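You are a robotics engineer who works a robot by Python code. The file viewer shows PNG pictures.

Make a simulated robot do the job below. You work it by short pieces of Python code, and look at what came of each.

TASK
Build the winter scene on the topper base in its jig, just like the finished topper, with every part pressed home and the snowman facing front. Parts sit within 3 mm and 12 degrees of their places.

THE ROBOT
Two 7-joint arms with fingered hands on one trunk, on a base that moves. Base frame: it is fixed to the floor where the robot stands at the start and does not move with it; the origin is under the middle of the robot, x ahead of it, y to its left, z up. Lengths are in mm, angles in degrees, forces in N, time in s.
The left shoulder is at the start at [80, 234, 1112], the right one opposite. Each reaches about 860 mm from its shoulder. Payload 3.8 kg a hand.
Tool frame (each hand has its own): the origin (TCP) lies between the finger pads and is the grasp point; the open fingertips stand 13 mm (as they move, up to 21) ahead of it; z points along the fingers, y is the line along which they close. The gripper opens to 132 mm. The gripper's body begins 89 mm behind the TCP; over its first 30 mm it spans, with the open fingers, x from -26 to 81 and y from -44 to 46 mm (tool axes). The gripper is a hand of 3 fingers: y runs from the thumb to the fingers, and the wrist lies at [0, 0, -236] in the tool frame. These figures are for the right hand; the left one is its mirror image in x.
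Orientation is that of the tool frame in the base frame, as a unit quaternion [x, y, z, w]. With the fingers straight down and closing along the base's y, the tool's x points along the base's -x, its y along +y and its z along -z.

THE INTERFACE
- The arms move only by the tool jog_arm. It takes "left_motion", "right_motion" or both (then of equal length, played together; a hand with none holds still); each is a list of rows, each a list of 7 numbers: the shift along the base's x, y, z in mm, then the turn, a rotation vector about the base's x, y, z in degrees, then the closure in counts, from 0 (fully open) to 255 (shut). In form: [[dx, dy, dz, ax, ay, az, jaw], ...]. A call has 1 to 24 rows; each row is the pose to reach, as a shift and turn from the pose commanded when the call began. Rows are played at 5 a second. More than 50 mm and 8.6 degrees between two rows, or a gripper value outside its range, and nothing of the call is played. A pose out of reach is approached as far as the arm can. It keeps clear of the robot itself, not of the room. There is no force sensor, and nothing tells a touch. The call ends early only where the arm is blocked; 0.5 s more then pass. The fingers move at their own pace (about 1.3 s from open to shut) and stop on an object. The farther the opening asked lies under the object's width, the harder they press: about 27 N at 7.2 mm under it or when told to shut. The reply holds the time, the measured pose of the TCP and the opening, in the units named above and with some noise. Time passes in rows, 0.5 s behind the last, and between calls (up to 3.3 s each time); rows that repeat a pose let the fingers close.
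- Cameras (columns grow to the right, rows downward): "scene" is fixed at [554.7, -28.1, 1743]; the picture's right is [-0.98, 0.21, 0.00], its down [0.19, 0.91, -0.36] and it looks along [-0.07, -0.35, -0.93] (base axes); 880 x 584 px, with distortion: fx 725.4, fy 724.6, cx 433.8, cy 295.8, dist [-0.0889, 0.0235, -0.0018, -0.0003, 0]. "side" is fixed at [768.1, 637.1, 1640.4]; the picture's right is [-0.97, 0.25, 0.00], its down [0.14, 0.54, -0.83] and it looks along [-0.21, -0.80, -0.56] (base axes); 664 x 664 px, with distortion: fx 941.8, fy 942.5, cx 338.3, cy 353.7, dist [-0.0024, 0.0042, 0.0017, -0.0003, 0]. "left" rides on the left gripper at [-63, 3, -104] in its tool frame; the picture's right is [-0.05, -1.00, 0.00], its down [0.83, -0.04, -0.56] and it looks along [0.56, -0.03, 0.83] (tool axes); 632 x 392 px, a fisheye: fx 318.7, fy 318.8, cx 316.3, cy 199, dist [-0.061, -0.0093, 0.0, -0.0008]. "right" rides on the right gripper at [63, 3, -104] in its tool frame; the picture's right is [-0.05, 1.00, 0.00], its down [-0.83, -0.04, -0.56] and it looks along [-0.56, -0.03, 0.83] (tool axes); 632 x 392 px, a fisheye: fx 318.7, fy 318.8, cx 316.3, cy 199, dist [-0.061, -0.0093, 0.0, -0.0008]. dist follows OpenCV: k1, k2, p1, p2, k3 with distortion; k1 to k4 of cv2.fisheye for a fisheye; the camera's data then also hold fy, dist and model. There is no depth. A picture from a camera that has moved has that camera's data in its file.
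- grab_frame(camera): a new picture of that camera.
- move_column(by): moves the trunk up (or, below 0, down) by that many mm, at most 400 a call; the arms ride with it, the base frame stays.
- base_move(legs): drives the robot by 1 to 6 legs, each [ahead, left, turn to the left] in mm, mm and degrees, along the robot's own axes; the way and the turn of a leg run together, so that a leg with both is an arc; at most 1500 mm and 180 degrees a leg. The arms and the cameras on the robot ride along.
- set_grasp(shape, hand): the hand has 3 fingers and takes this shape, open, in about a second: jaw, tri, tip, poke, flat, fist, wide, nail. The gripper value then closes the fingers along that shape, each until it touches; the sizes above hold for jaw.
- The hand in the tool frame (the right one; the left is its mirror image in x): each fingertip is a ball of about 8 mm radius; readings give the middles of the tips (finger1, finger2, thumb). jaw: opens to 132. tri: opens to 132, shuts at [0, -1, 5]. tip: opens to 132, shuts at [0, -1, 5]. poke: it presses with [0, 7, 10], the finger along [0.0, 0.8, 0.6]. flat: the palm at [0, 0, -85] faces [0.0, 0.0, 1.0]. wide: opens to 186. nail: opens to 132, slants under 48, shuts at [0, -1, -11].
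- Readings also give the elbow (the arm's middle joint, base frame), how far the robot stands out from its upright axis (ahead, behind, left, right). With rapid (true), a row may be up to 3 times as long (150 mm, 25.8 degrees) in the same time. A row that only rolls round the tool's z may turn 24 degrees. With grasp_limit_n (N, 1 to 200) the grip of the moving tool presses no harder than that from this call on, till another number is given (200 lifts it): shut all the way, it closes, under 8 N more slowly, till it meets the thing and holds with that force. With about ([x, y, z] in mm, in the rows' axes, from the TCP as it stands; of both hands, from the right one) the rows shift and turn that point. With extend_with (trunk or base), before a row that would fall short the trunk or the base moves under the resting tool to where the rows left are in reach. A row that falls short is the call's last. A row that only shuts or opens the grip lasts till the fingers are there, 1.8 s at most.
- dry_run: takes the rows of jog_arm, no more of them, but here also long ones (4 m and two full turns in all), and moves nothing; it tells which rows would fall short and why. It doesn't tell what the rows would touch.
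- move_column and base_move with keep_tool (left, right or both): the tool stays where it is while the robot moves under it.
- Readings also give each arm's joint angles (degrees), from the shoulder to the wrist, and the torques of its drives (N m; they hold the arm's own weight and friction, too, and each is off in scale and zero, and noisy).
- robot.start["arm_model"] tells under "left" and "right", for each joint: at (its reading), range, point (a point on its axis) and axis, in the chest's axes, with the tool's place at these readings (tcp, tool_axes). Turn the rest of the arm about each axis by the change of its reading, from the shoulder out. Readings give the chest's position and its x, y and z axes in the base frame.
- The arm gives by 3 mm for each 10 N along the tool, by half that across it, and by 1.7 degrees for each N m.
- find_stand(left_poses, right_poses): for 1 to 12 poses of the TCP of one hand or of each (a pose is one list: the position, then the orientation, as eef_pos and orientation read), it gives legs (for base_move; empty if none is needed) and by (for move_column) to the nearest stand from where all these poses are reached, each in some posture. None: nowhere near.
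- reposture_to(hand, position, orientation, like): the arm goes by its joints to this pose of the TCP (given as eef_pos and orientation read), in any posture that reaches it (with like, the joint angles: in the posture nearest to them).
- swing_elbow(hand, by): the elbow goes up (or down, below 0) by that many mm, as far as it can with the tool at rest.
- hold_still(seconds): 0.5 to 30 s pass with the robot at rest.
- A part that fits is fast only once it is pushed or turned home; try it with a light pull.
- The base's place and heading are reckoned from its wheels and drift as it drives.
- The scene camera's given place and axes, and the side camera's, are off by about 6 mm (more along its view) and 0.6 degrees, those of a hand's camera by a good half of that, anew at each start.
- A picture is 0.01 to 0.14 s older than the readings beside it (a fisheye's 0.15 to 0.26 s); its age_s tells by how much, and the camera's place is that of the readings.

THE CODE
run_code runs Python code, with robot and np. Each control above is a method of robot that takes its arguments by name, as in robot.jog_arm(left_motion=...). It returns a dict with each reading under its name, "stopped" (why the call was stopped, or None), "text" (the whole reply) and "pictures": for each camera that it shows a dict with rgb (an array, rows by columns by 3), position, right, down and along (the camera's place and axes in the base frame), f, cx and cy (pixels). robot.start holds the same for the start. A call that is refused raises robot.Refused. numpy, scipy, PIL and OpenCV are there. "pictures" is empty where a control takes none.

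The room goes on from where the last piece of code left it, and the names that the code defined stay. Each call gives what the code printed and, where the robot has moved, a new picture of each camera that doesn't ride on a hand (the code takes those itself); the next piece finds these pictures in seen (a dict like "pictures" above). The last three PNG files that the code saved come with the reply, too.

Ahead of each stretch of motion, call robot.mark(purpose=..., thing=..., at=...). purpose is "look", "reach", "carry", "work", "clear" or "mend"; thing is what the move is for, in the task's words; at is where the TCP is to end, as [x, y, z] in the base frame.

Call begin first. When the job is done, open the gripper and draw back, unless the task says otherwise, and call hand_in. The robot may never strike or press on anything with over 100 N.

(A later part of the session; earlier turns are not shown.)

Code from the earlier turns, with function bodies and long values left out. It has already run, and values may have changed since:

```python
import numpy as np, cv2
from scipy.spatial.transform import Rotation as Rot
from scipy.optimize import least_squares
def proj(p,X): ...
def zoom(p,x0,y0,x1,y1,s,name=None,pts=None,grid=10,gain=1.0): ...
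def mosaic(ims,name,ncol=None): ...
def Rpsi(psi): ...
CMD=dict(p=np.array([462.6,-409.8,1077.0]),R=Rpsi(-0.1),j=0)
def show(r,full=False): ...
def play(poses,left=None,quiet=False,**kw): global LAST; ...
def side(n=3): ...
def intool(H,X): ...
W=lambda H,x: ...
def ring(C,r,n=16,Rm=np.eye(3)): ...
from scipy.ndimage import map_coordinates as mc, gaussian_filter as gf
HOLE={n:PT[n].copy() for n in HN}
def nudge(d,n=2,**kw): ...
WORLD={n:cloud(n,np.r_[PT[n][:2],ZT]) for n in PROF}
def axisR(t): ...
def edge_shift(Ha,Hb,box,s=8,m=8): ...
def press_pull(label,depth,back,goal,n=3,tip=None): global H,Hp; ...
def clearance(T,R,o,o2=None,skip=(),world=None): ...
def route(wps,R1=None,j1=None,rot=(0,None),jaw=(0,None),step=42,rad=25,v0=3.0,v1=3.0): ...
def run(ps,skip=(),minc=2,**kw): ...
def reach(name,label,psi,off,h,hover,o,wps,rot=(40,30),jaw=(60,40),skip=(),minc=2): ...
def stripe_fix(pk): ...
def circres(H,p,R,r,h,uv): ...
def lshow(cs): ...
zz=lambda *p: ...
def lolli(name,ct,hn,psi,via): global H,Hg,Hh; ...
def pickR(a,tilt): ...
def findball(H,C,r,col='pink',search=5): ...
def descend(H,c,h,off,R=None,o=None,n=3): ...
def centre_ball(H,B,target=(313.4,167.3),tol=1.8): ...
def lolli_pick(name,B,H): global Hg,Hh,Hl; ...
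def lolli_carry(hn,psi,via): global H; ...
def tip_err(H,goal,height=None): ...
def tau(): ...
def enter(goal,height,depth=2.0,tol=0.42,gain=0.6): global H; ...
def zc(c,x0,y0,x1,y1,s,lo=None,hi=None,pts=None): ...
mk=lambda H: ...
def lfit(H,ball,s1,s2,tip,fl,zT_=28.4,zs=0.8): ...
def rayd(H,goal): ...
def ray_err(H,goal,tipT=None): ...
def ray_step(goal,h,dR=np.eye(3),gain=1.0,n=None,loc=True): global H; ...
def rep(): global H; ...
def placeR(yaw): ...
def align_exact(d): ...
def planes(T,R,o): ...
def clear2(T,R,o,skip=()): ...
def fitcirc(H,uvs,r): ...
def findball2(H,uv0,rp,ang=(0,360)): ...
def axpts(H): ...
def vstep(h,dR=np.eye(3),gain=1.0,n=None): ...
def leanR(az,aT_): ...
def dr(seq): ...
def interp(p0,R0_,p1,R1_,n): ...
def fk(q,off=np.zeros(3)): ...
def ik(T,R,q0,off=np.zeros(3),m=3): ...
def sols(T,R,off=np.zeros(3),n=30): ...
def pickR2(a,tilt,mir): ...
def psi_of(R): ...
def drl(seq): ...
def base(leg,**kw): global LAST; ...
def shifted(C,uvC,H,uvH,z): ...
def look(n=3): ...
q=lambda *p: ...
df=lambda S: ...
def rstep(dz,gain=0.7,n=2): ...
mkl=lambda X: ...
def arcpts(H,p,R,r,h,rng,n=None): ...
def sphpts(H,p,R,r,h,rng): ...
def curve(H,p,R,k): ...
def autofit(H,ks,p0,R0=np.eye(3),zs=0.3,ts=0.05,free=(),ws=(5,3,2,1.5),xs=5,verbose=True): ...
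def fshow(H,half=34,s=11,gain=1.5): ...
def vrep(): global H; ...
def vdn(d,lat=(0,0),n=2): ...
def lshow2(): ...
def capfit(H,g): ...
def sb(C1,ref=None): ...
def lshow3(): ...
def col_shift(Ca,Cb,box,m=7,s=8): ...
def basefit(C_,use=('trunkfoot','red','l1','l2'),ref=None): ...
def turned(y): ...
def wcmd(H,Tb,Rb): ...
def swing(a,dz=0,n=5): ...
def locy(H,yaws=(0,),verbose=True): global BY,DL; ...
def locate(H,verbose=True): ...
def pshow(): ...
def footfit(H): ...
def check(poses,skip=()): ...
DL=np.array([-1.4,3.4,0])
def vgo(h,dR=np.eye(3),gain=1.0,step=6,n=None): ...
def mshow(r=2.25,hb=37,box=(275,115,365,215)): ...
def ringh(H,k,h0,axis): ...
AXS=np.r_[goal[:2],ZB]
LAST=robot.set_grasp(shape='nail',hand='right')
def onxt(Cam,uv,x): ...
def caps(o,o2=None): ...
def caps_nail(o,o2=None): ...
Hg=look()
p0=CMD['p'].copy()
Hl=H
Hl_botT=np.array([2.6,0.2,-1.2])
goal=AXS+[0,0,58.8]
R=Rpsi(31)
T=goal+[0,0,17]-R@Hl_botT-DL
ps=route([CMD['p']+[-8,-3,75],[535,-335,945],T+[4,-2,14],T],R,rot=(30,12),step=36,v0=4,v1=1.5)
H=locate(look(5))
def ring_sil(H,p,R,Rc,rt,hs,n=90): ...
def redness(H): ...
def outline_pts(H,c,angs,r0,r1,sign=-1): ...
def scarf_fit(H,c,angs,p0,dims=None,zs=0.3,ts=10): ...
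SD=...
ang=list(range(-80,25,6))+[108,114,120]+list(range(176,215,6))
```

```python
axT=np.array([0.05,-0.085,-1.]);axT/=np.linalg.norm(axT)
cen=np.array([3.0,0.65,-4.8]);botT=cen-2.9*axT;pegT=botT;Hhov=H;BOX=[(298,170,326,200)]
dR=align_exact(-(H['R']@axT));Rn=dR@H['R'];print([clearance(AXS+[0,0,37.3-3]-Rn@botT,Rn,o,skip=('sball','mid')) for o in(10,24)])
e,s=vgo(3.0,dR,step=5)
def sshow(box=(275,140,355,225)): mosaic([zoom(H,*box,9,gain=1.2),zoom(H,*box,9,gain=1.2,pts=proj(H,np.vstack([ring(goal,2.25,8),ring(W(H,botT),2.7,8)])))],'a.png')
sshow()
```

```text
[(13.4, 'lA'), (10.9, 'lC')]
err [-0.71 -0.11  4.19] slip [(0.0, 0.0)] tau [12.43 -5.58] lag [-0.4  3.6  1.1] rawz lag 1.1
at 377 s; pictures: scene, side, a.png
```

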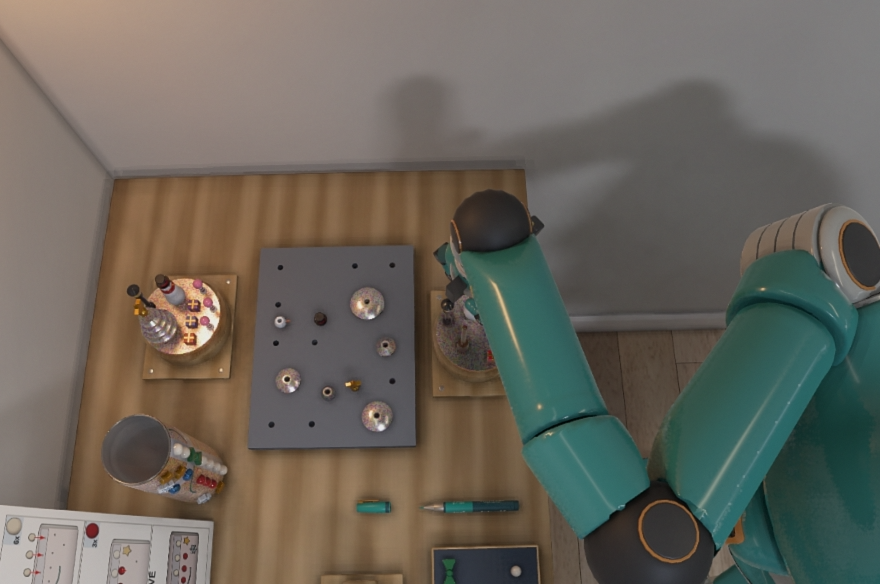

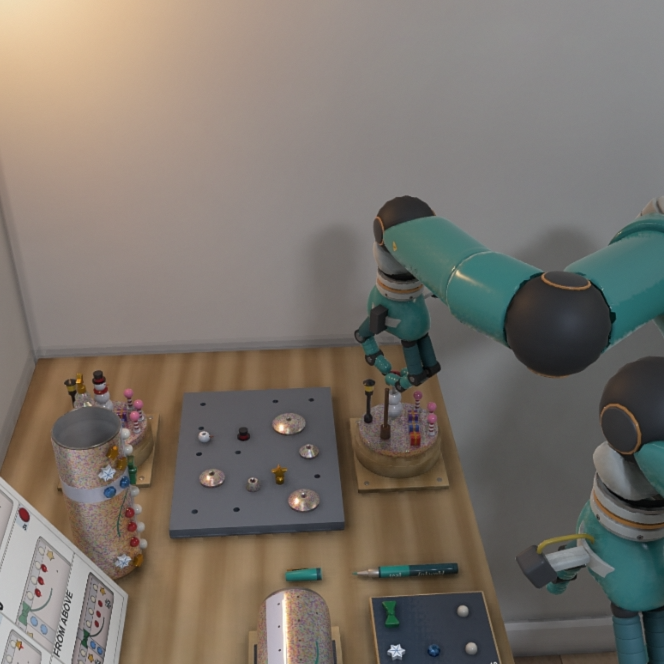

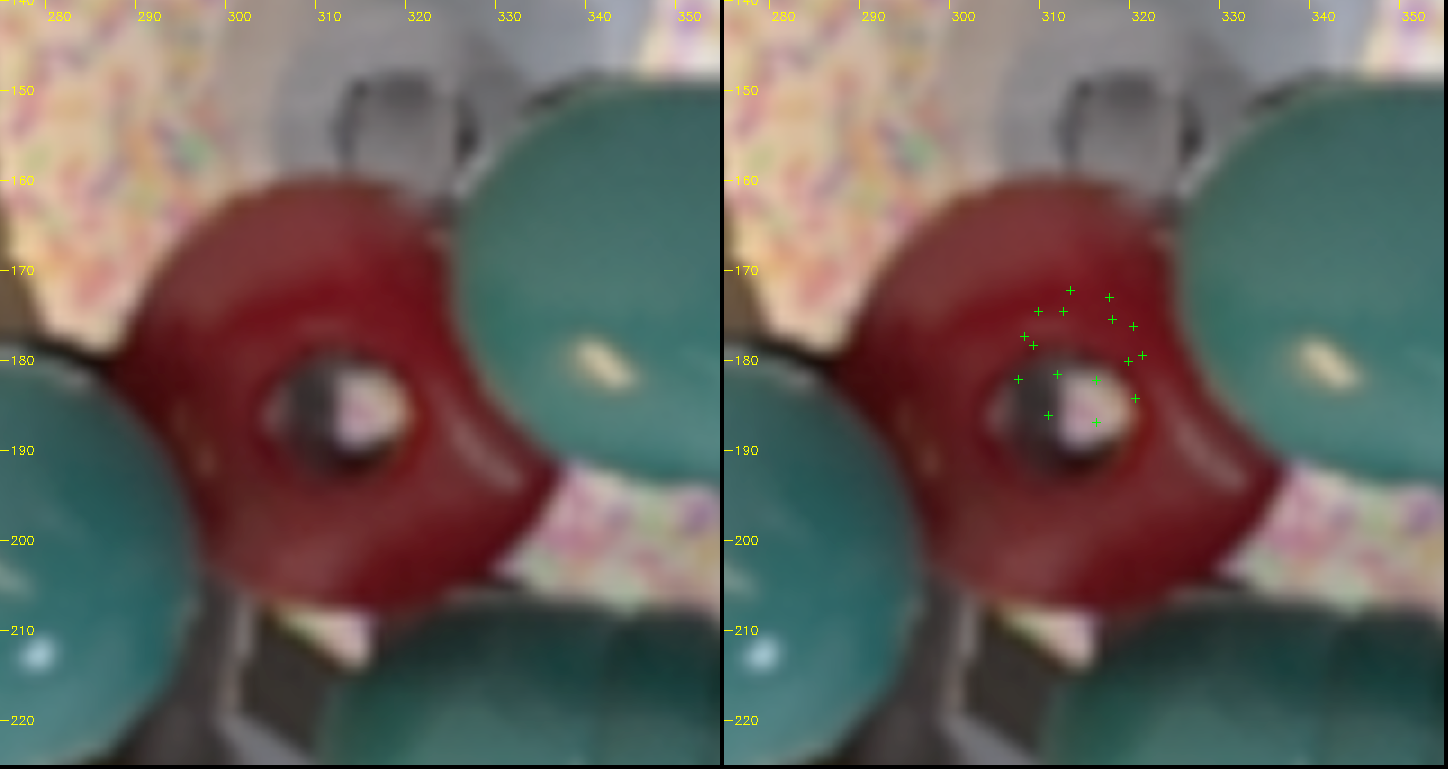

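```python
e,s=vgo(-2.0,gain=0.9,step=2.5);sshow()
```

```text
err [-0.63  0.11 -2.51] slip [(-0.875, 2.125)] tau [12.56 -5.52] lag [-1.   3.8  0.6] rawz lag 0.8
at 378 s; pictures: scene, side, a.png
```

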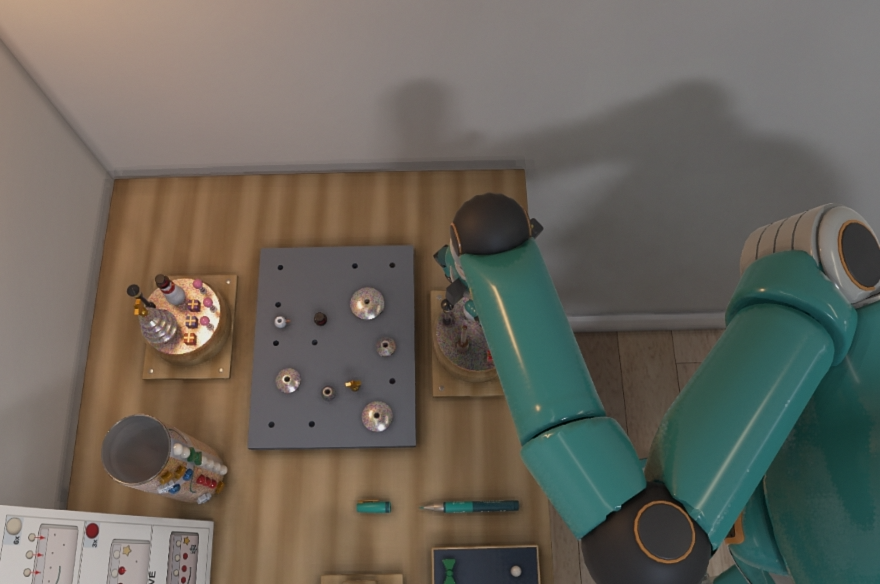

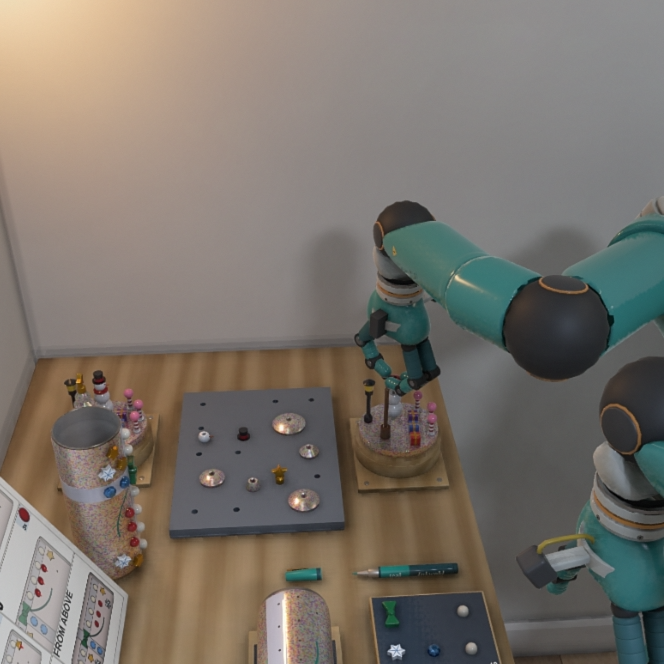

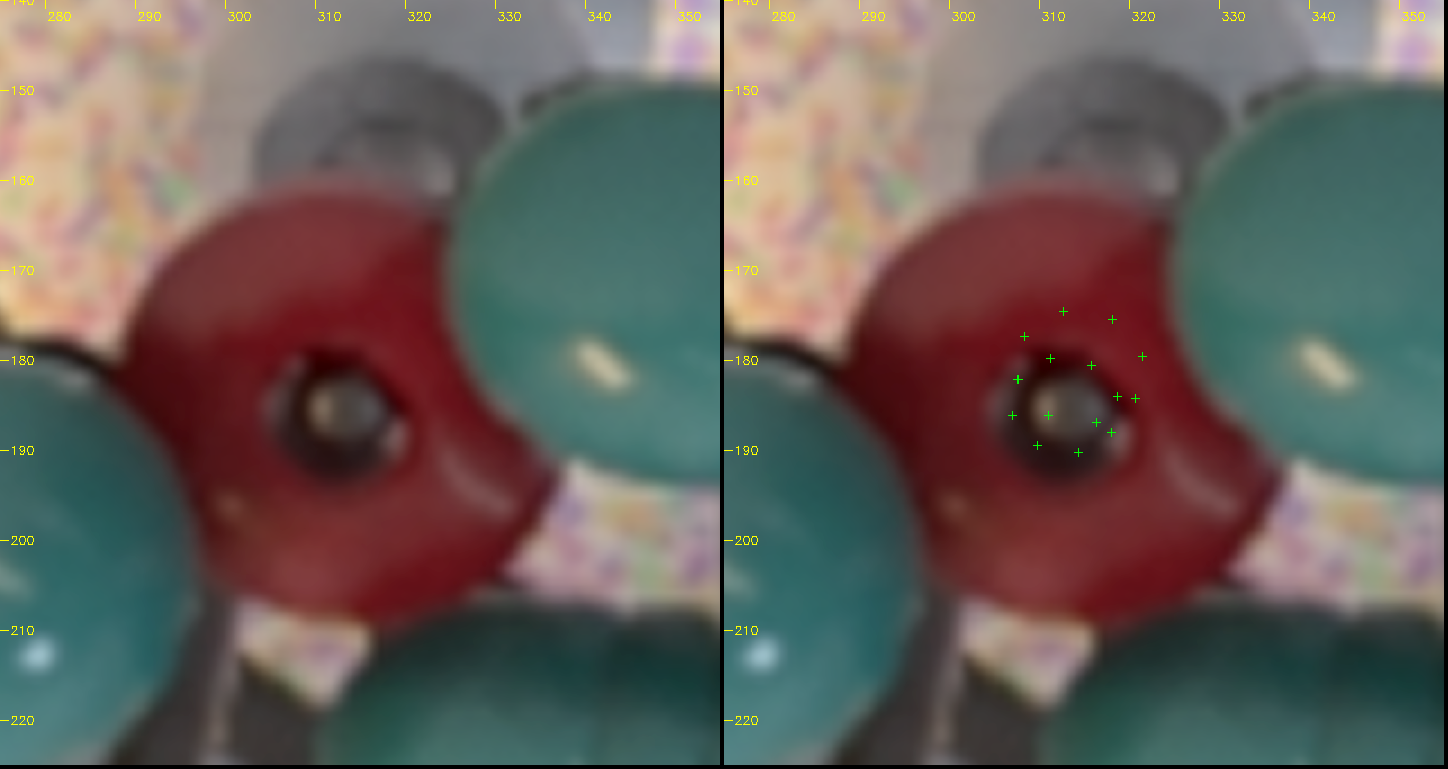

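```python
BOX=[(290,160,322,178),(298,196,326,210)]
e,s=vgo(-17.5,gain=0.9,step=4.5);sshow((275,140,355,225))
```

```text
err [  0.38   0.29 -17.62] slip [(1.25, 2.0), (3.125, 0.0)] tau [13.29 -5.32] lag [-0.5  4.   0.6] rawz lag 1.8
at 379 s; pictures: scene, side, a.png
```

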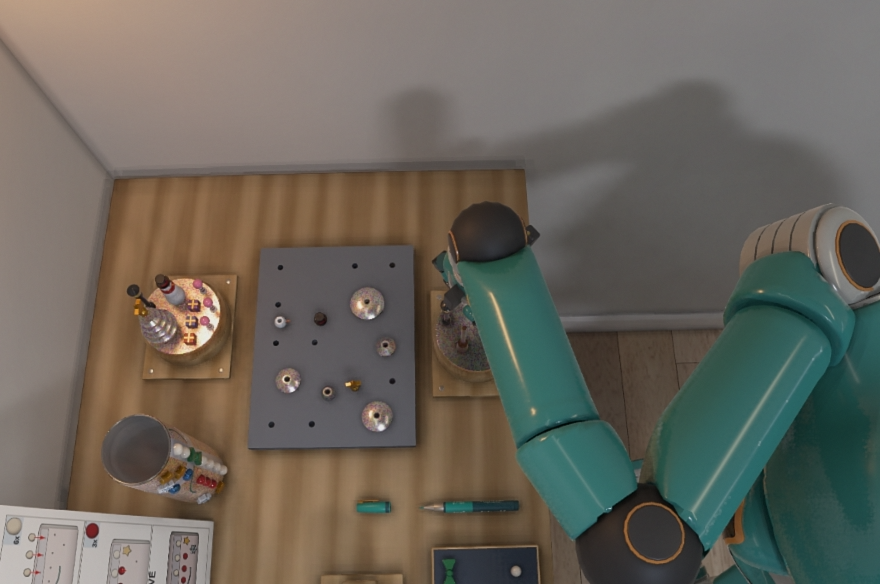

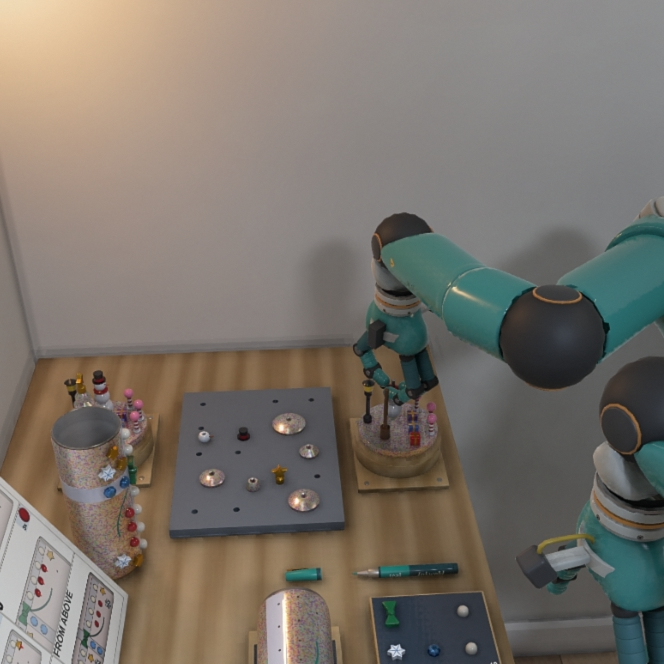

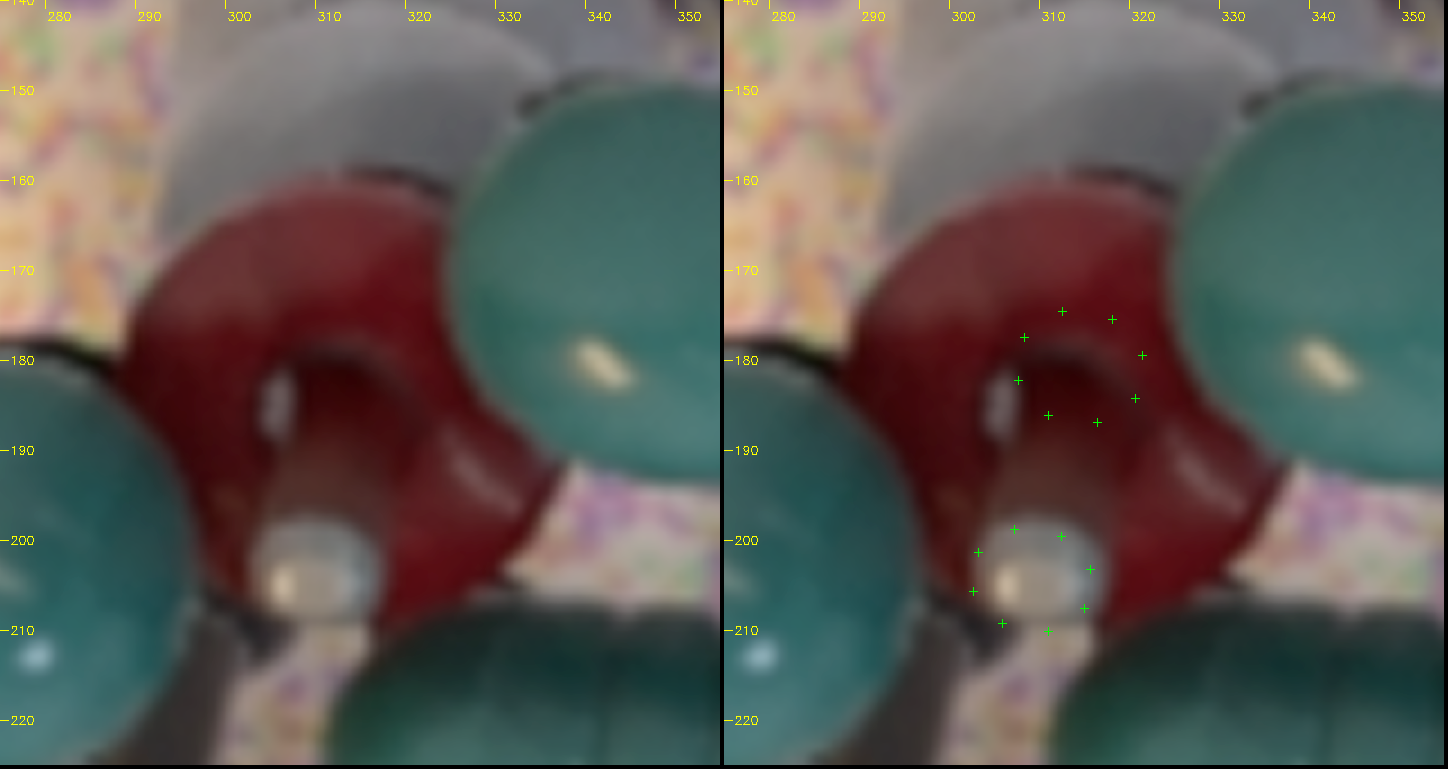

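```python
robot.mark(purpose="work",thing="scarf",at=(CMD['p']-[0,0,4]).round(1).tolist())
Hhov=H;kS=['c',10.05,0,[(-85,15)],(-1,1,1)];ringh(H,kS,44,AXS)
nudge([-0.2,-0.2,-8.0],4,quiet=True);vrep();ringh(H,kS,40.2,AXS);Hp=H;show(LAST)
sshow((275,140,355,225))
```

```text
ring height 44.12 side [-0.44  1.19]
err [  0.03  -0.24 -24.12] slip [(0.125, 1.125), (0.875, 1.0)] tau [10.5  -3.86] lag [-0.7  3.7  2.1] rawz lag 3.2
ring height 39.29 side [-0.29  0.77]
t 380.4 stop None pos [447.5, -314.8, 882.5] err [2.2 9.3 3.8] rot [-0.11  0.21  0.01] open 7.5
   tips [[12.4, 11.9, -11.0], [-11.4, 5.6, -12.4], [0.4, -14.0, -12.7]] elbow [400.1, -1.8, 1166.7] q [135.6, -14.9, 119.9, 131.7, 86.8, 74.9, -27.6] tau [10.5, 2.62, -3.86, 1.08, 0.25, -0.32, -0.1]
at 381 s; pictures: scene, side, a.png
```

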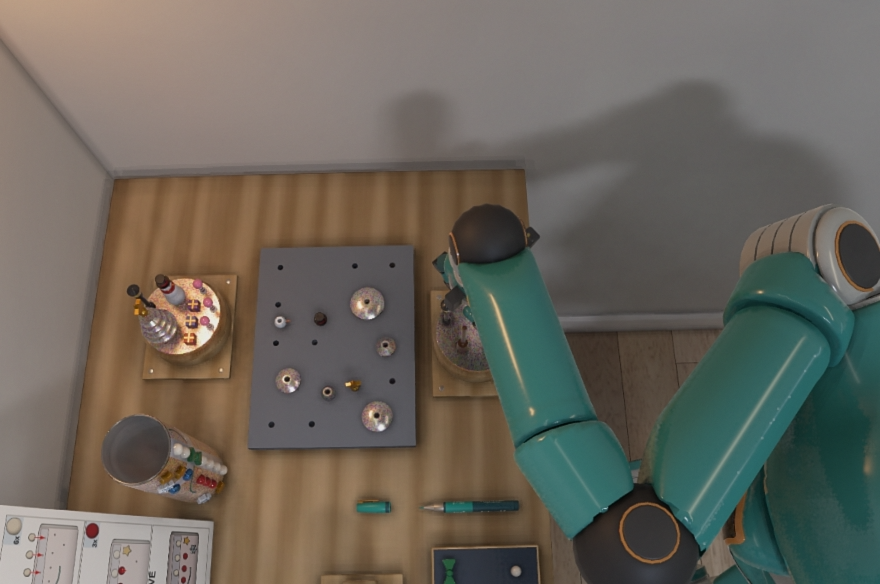

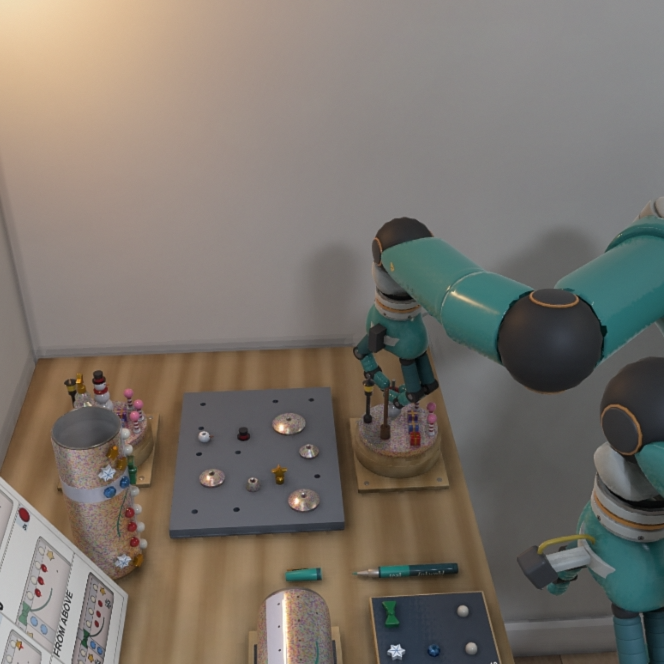

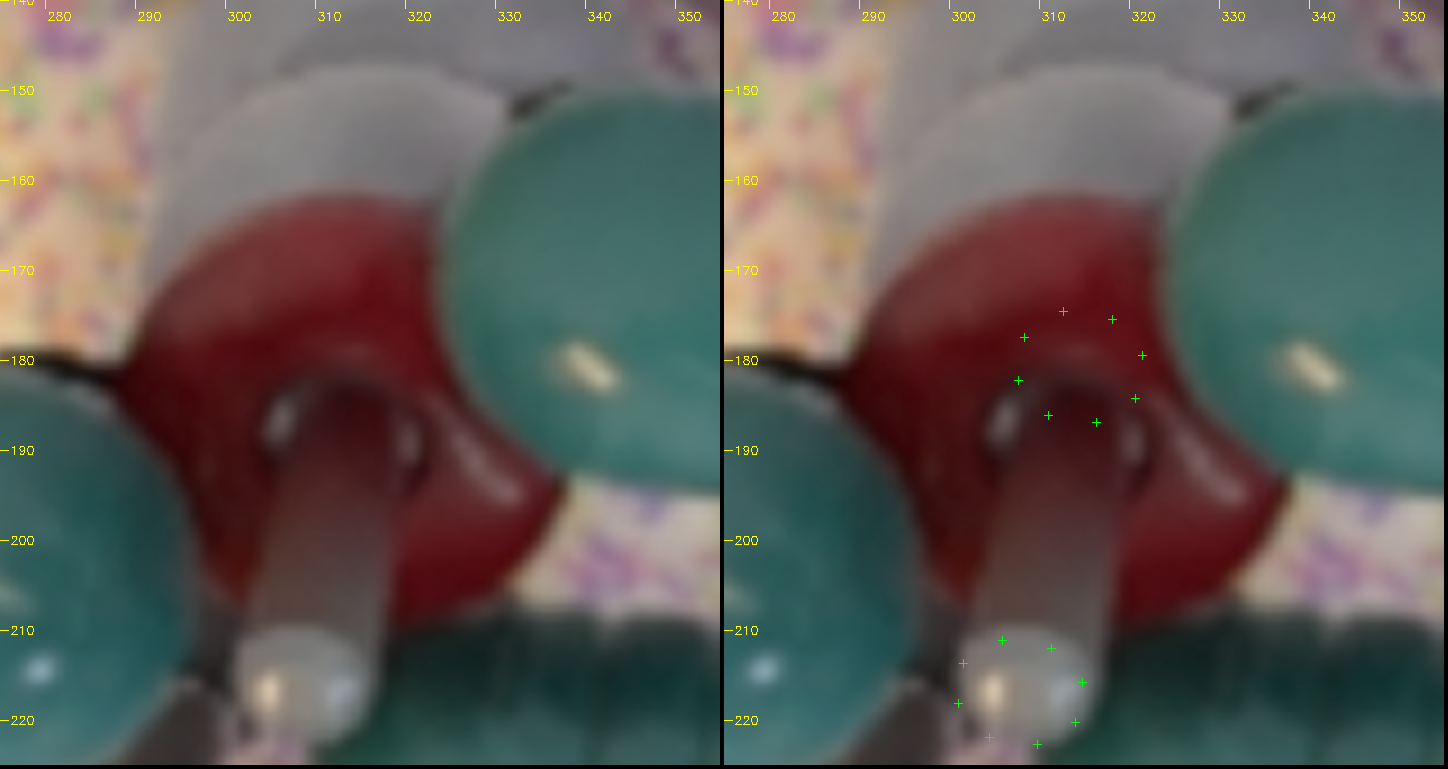

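```python
p0=CMD['p'].copy();R=CMD['R']
play([(p0+[0,0,z],R,255) for z in(-1,1.5,4.5,6.3)],quiet=True);vrep();ringh(H,kS,39.5,AXS);show(LAST)
mosaic([zoom(h,275,135,355,230,8,gain=1.2) for h in(Hp,H)],'a.png')
```

```text
err [ -0.    -0.2  -21.68] slip [(1.25, 0.125), (-0.875, 7.875)] tau [13.49 -5.79] lag [-0.7  3.7 -1.8] rawz lag -0.5
ring height 41.08 side [-0.29  0.78]
t 381.7 stop None pos [446.0, -314.3, 885.3] err [0.7 9.8 0.3] rot [-0.03  0.35  0.01] open 6.3
   tips [[11.9, 12.8, -10.0], [-11.4, 5.6, -12.4], [-0.4, -12.8, -11.9]] elbow [397.0, 2.3, 1167.2] q [135.9, -15.0, 119.5, 131.8, 86.2, 75.2, -27.5] tau [13.49, 3.7, -5.79, 1.24, -0.07, -0.06, -0.06]
at 382 s; pictures: scene, side, a.png
```

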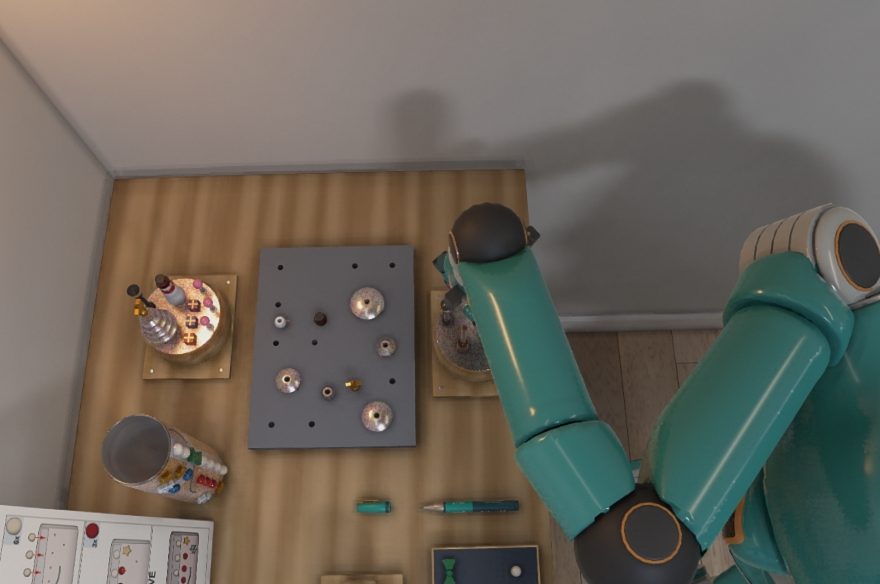

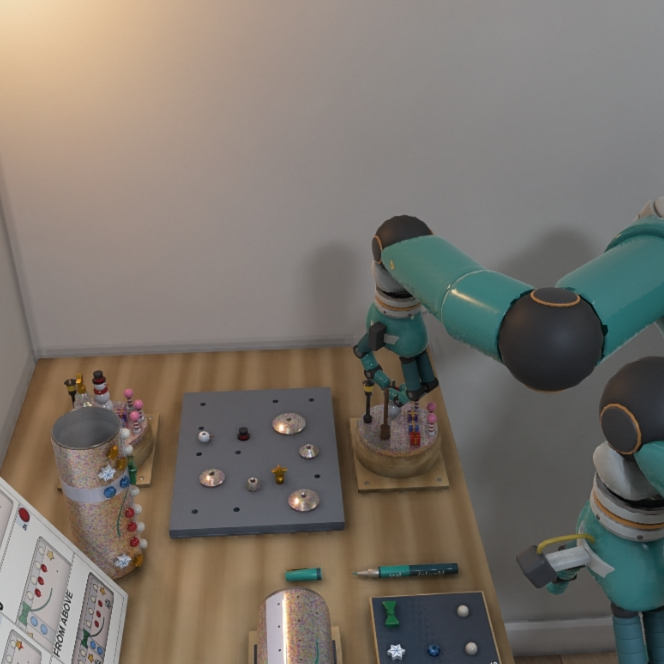

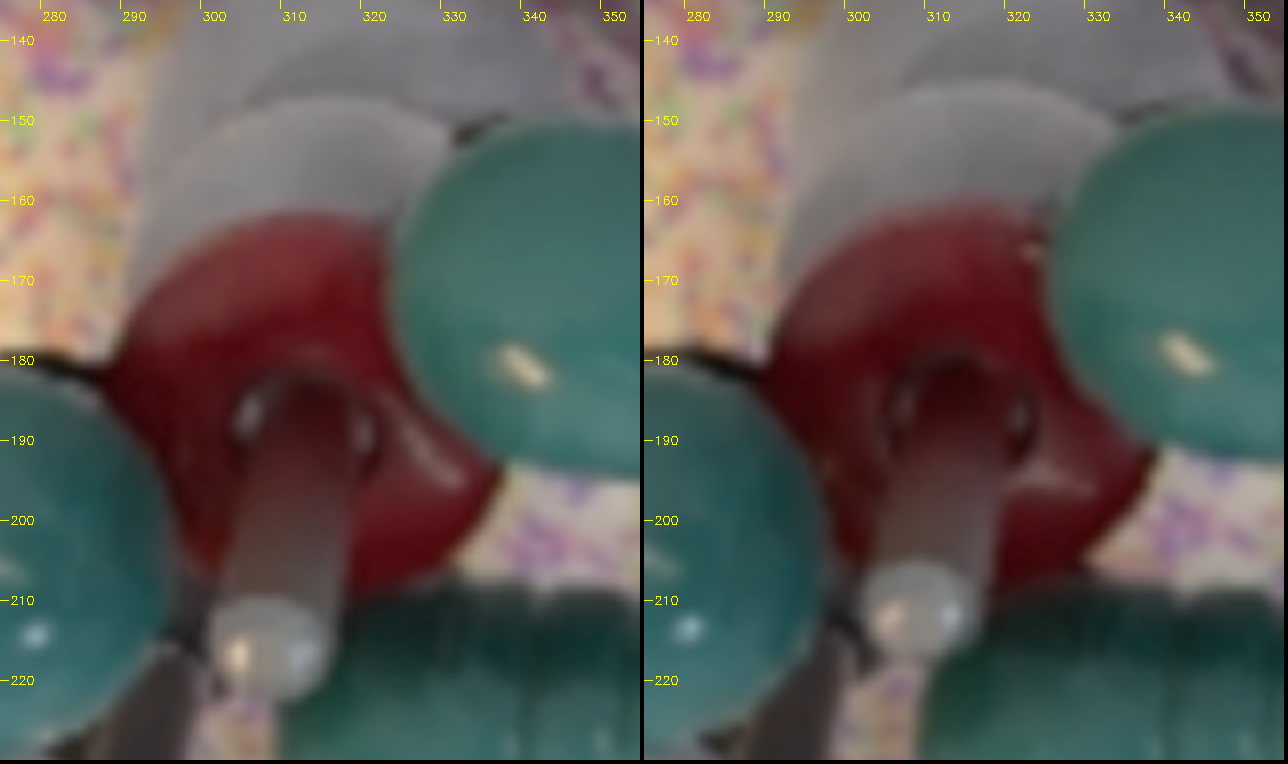

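```python
Hq=H;nudge([0,0,2.2],2,quiet=True);vrep();ringh(H,kS,41.5,AXS);show(LAST)
C1=side(8);basefit(C1,use=('trunkfoot','red','foot'))
mosaic([zoom(h,275,135,355,230,7,gain=1.2) for h in(Hp,Hq,H)],'a.png')
```

```text
err [ -0.16  -0.18 -19.14] slip [(1.25, 0.125), (0.0, 4.0)] tau [13.71 -5.62] lag [-0.9  3.8 -1.4] rawz lag -0.4
ring height 43.45 side [-0.28  0.75]
t 382.4 stop None pos [445.4, -312.7, 885.5] err [ 0.1 11.4 -1.7] rot [-0.11  0.2  -0.13] open 6.5
   tips [[11.9, 12.8, -11.4], [-11.4, 7.2, -10.4], [-0.4, -12.8, -11.9]] elbow [398.7, -0.1, 1163.6] q [136.1, -14.9, 119.3, 131.8, 85.9, 75.4, -27.4] tau [13.71, 3.35, -5.62, 1.18, -0.04, -0.09, -0.05]
dx,dy,yaw vs Sbg [ 1.08 -0.48 -1.22] {'foot': [0.01, -0.1], 'trunkfoot': [0.04, 0.19], 'red': [-0.04, -0.08], 'l1': [4.57, 6.87], 'l2': [1.57, 0.2], 'snowtop': [-6.6, -1.19], 'trunktop': [-0.05, 3.18]}
at 382 s; pictures: scene, side, a.png
```

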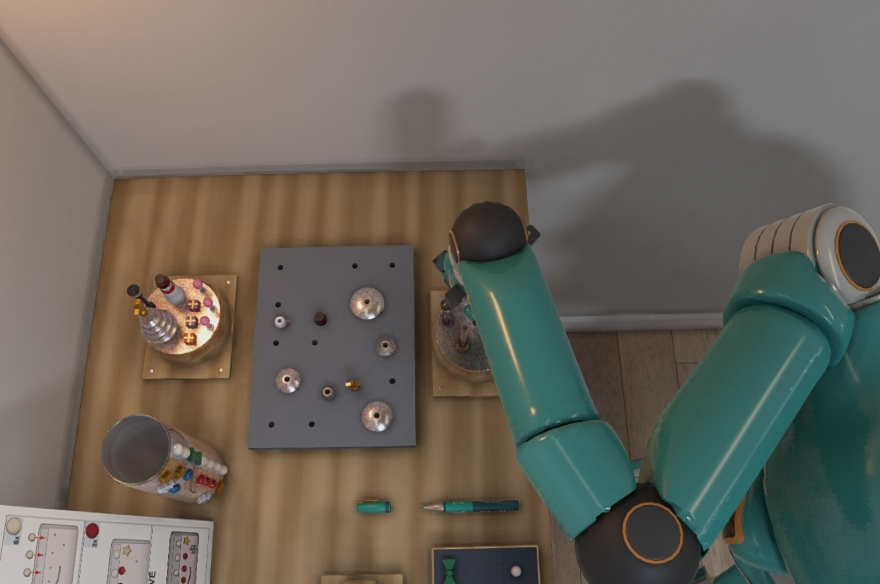

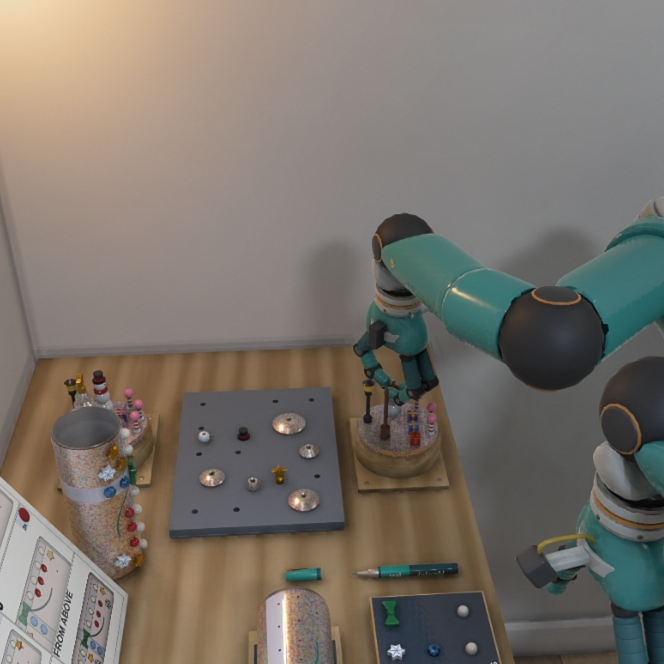

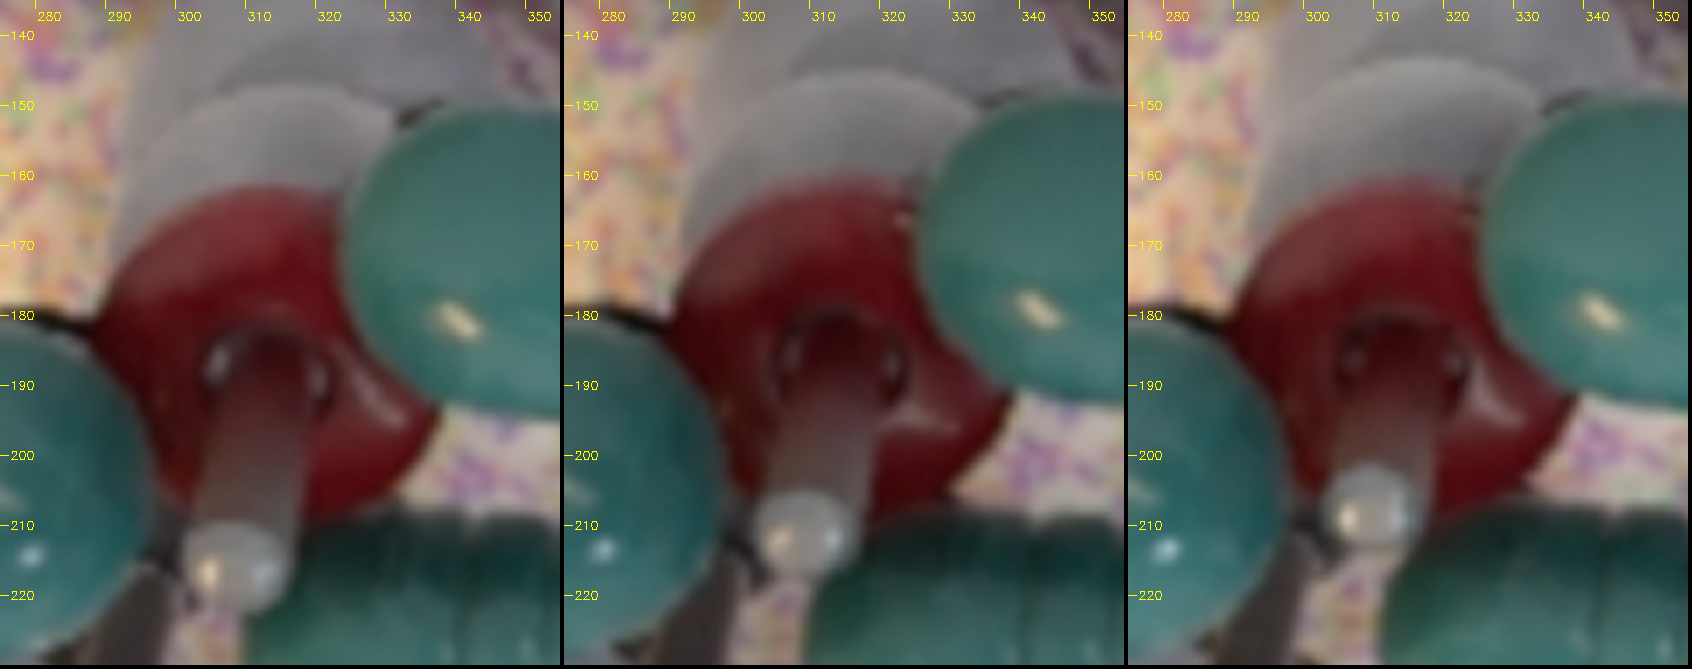

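```python
robot.mark(purpose="work",thing="scarf",at=(CMD['p']-[0,0,5]).round(1).tolist())
R0=CMD['R'];R1=Rpsi(psi_of(R0));rv=Rot.from_matrix(R1@R0.T).as_rotvec()*0.55;p0=CMD['p'].copy();c=p0+R0@cen;ps=[]
for z,f in((3,.3),(7,.7),(8,1),(4,1),(-1,1),(-5,1),(-8,1),(-10.5,1),(-11.5,1)):
    R=Rot.from_rotvec(rv*f).as_matrix()@R0;ps.append((c+[0,0,z]-R@cen,R,255))
play(ps,quiet=True);vrep();ringh(H,kS,39.5,AXS);Hp=H;show(LAST)
sshow((275,135,355,230))
```

```text
err [  0.77  -0.23 -24.76] slip [(2.0, 1.125), (3.0, 1.0)] tau [ 9.47 -2.4 ] lag [0.1 3.6 4.4] rawz lag 4.9
ring height 40.04 side [-0.31  0.65]
t 384.5 stop None pos [446.4, -315.4, 880.1] err [1.1 8.5 4.4] rot [-0.57 -0.1  -0.01] open 8.9
   tips [[11.7, 13.8, -12.1], [-11.4, 7.2, -10.4], [0.1, -13.7, -14.4]] elbow [405.1, -11.5, 1173.2] q [136.6, -12.2, 120.5, 131.2, 86.1, 75.8, -29.0] tau [9.47, 2.42, -2.4, 0.35, 0.07, -0.02, -0.03]
at 384 s; pictures: scene, side, a.png
```

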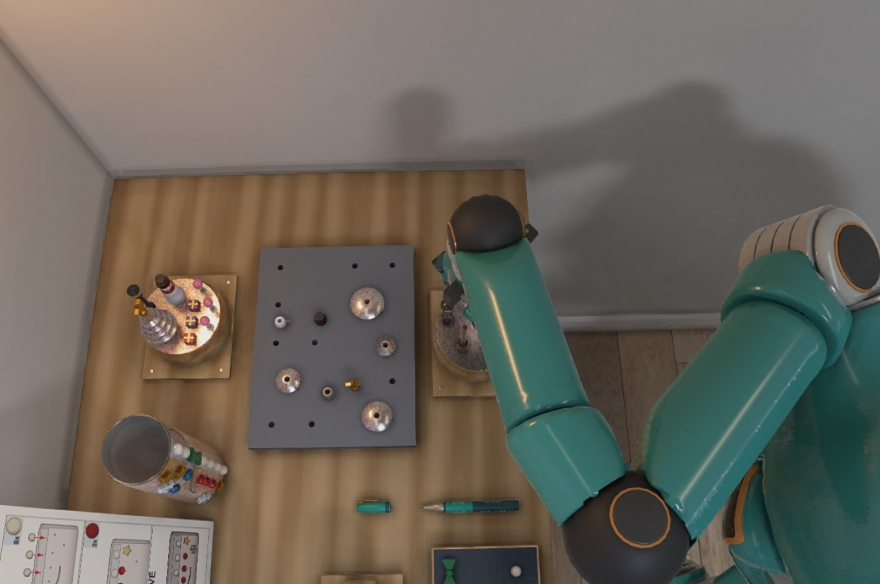

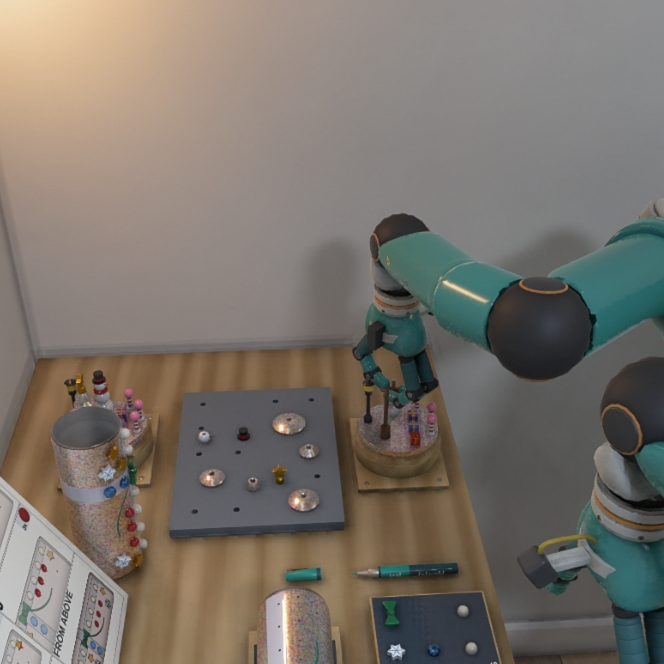

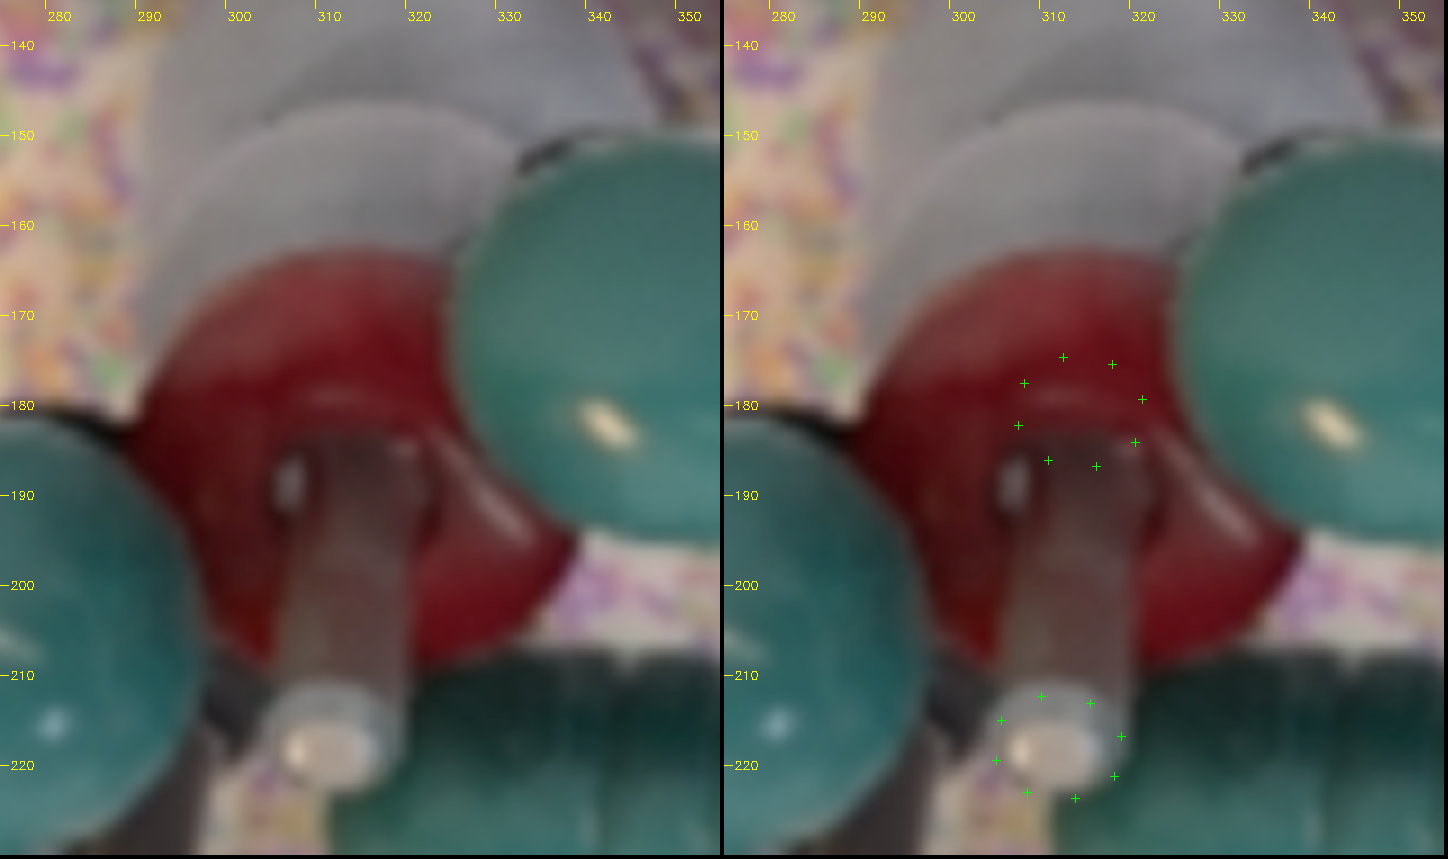

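```python
p0=CMD['p'].copy();R=CMD['R']
play([(p0+[0,0,z],R,255) for z in(3,6,8,9)],quiet=True);vrep();ringh(H,kS,40,AXS);show(LAST)
C1=side(8);basefit(C1,use=('trunkfoot','red','foot'))
mosaic([zoom(h,275,135,355,230,8,gain=1.2) for h in(Hp,H)],'a.png')
```

```text
err [  0.44   0.36 -21.74] slip [(0.625, 0.0), (0.875, 8.0)] tau [13.9  -5.91] lag [-0.3  4.2 -1.5] rawz lag 0.9
ring height 41.62 side [-0.33  0.71]
t 385.4 stop None pos [446.3, -314.1, 886.3] err [1.  9.8 1.6] rot [-0.46 -0.07 -0.04] open 6.9
   tips [[11.7, 12.6, -12.2], [-11.9, 5.5, -12.4], [-0.3, -14.4, -11.4]] elbow [406.5, -11.3, 1174.6] q [137.1, -12.2, 120.0, 131.3, 85.2, 76.4, -28.8] tau [13.9, 2.89, -5.91, 0.76, 0.03, -0.1, -0.03]
dx,dy,yaw vs Sbg [ 0.88 -0.47 -1.42] {'foot': [0.07, -0.02], 'trunkfoot': [-0.07, 0.12], 'red': [0.0, -0.1], 'l1': [5.07, 5.1], 'l2': [1.25, -0.1], 'snowtop': [-0.07, -0.91], 'trunktop': [7.21, -6.64]}
at 385 s; pictures: scene, side, a.png
```

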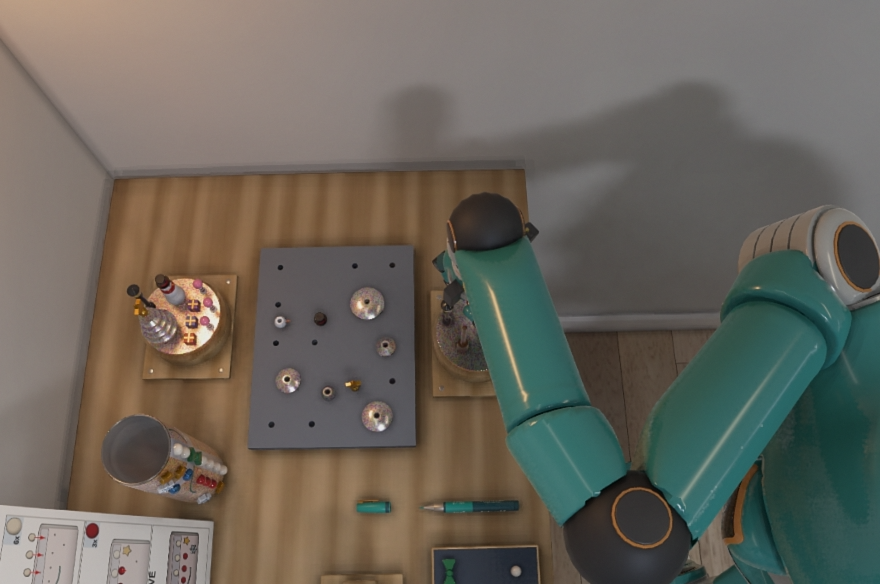

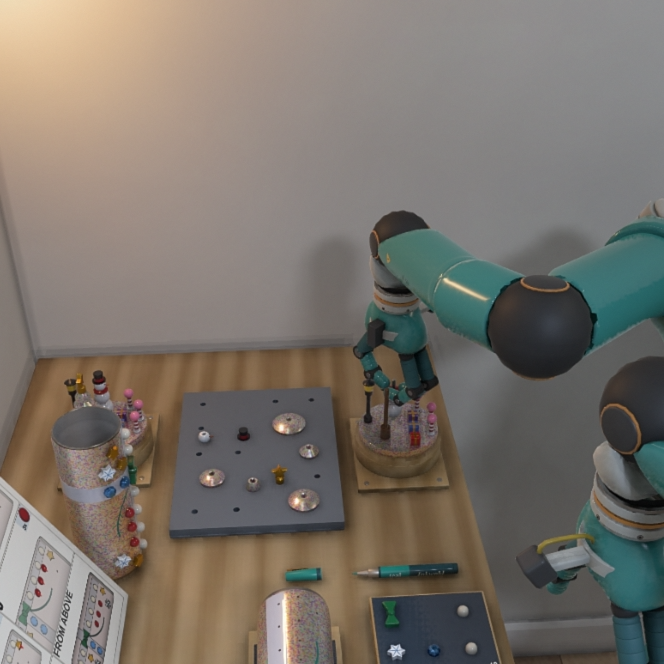

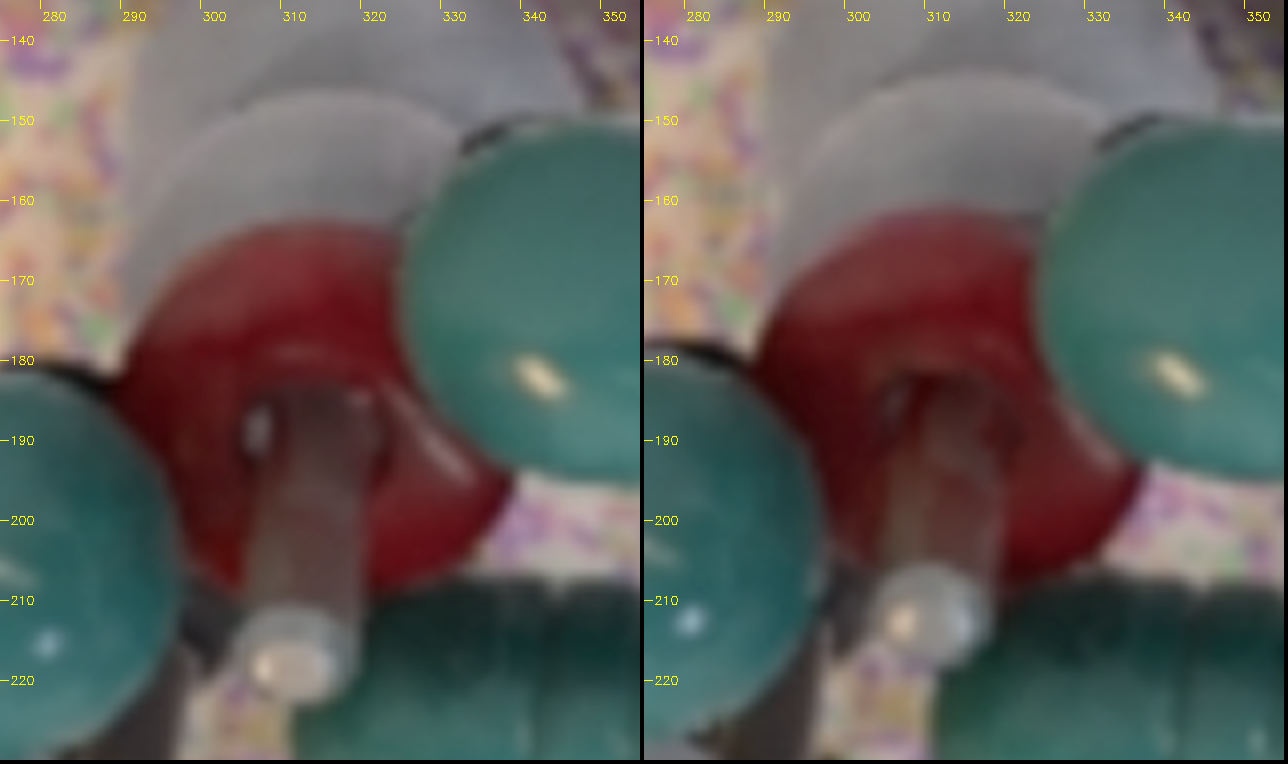

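```python
Hq=H;nudge([0,0,2.0],2,quiet=True);vrep();ringh(H,kS,42,AXS);show(LAST)
C1=side(8);basefit(C1,use=('trunkfoot','red','foot'))
mosaic([zoom(h,275,135,355,230,7,gain=1.2) for h in(Hp,Hq,H)],'a.png')
```

```text
err [  0.3   -0.62 -19.2 ] slip [(0.0, 0.0), (-0.125, 3.75)] tau [13.75 -5.83] lag [-0.4  3.2 -1. ] rawz lag 0.0
ring height 43.17 side [ 0.16 -0.34]
t 386.1 stop None pos [448.0, -314.1, 886.9] err [2.7 9.8 0.2] rot [-0.46 -0.07 -0.04] open 6.9
   tips [[11.7, 12.6, -12.2], [-11.9, 5.5, -12.4], [0.7, -14.5, -12.3]] elbow [407.1, -10.6, 1174.6] q [137.3, -12.1, 119.8, 131.3, 84.9, 76.5, -28.8] tau [13.75, 2.64, -5.83, 0.48, -0.01, -0.03, -0.02]
dx,dy,yaw vs Sbg [ 0.78 -0.48 -1.28] {'foot': [0.03, -0.05], 'trunkfoot': [-0.04, 0.11], 'red': [0.01, -0.06], 'l1': [4.07, 4.64], 'l2': [1.09, -0.17], 'snowtop': [-0.59, -0.4], 'trunktop': [6.99, -6.65]}
at 386 s; pictures: scene, side, a.png
```

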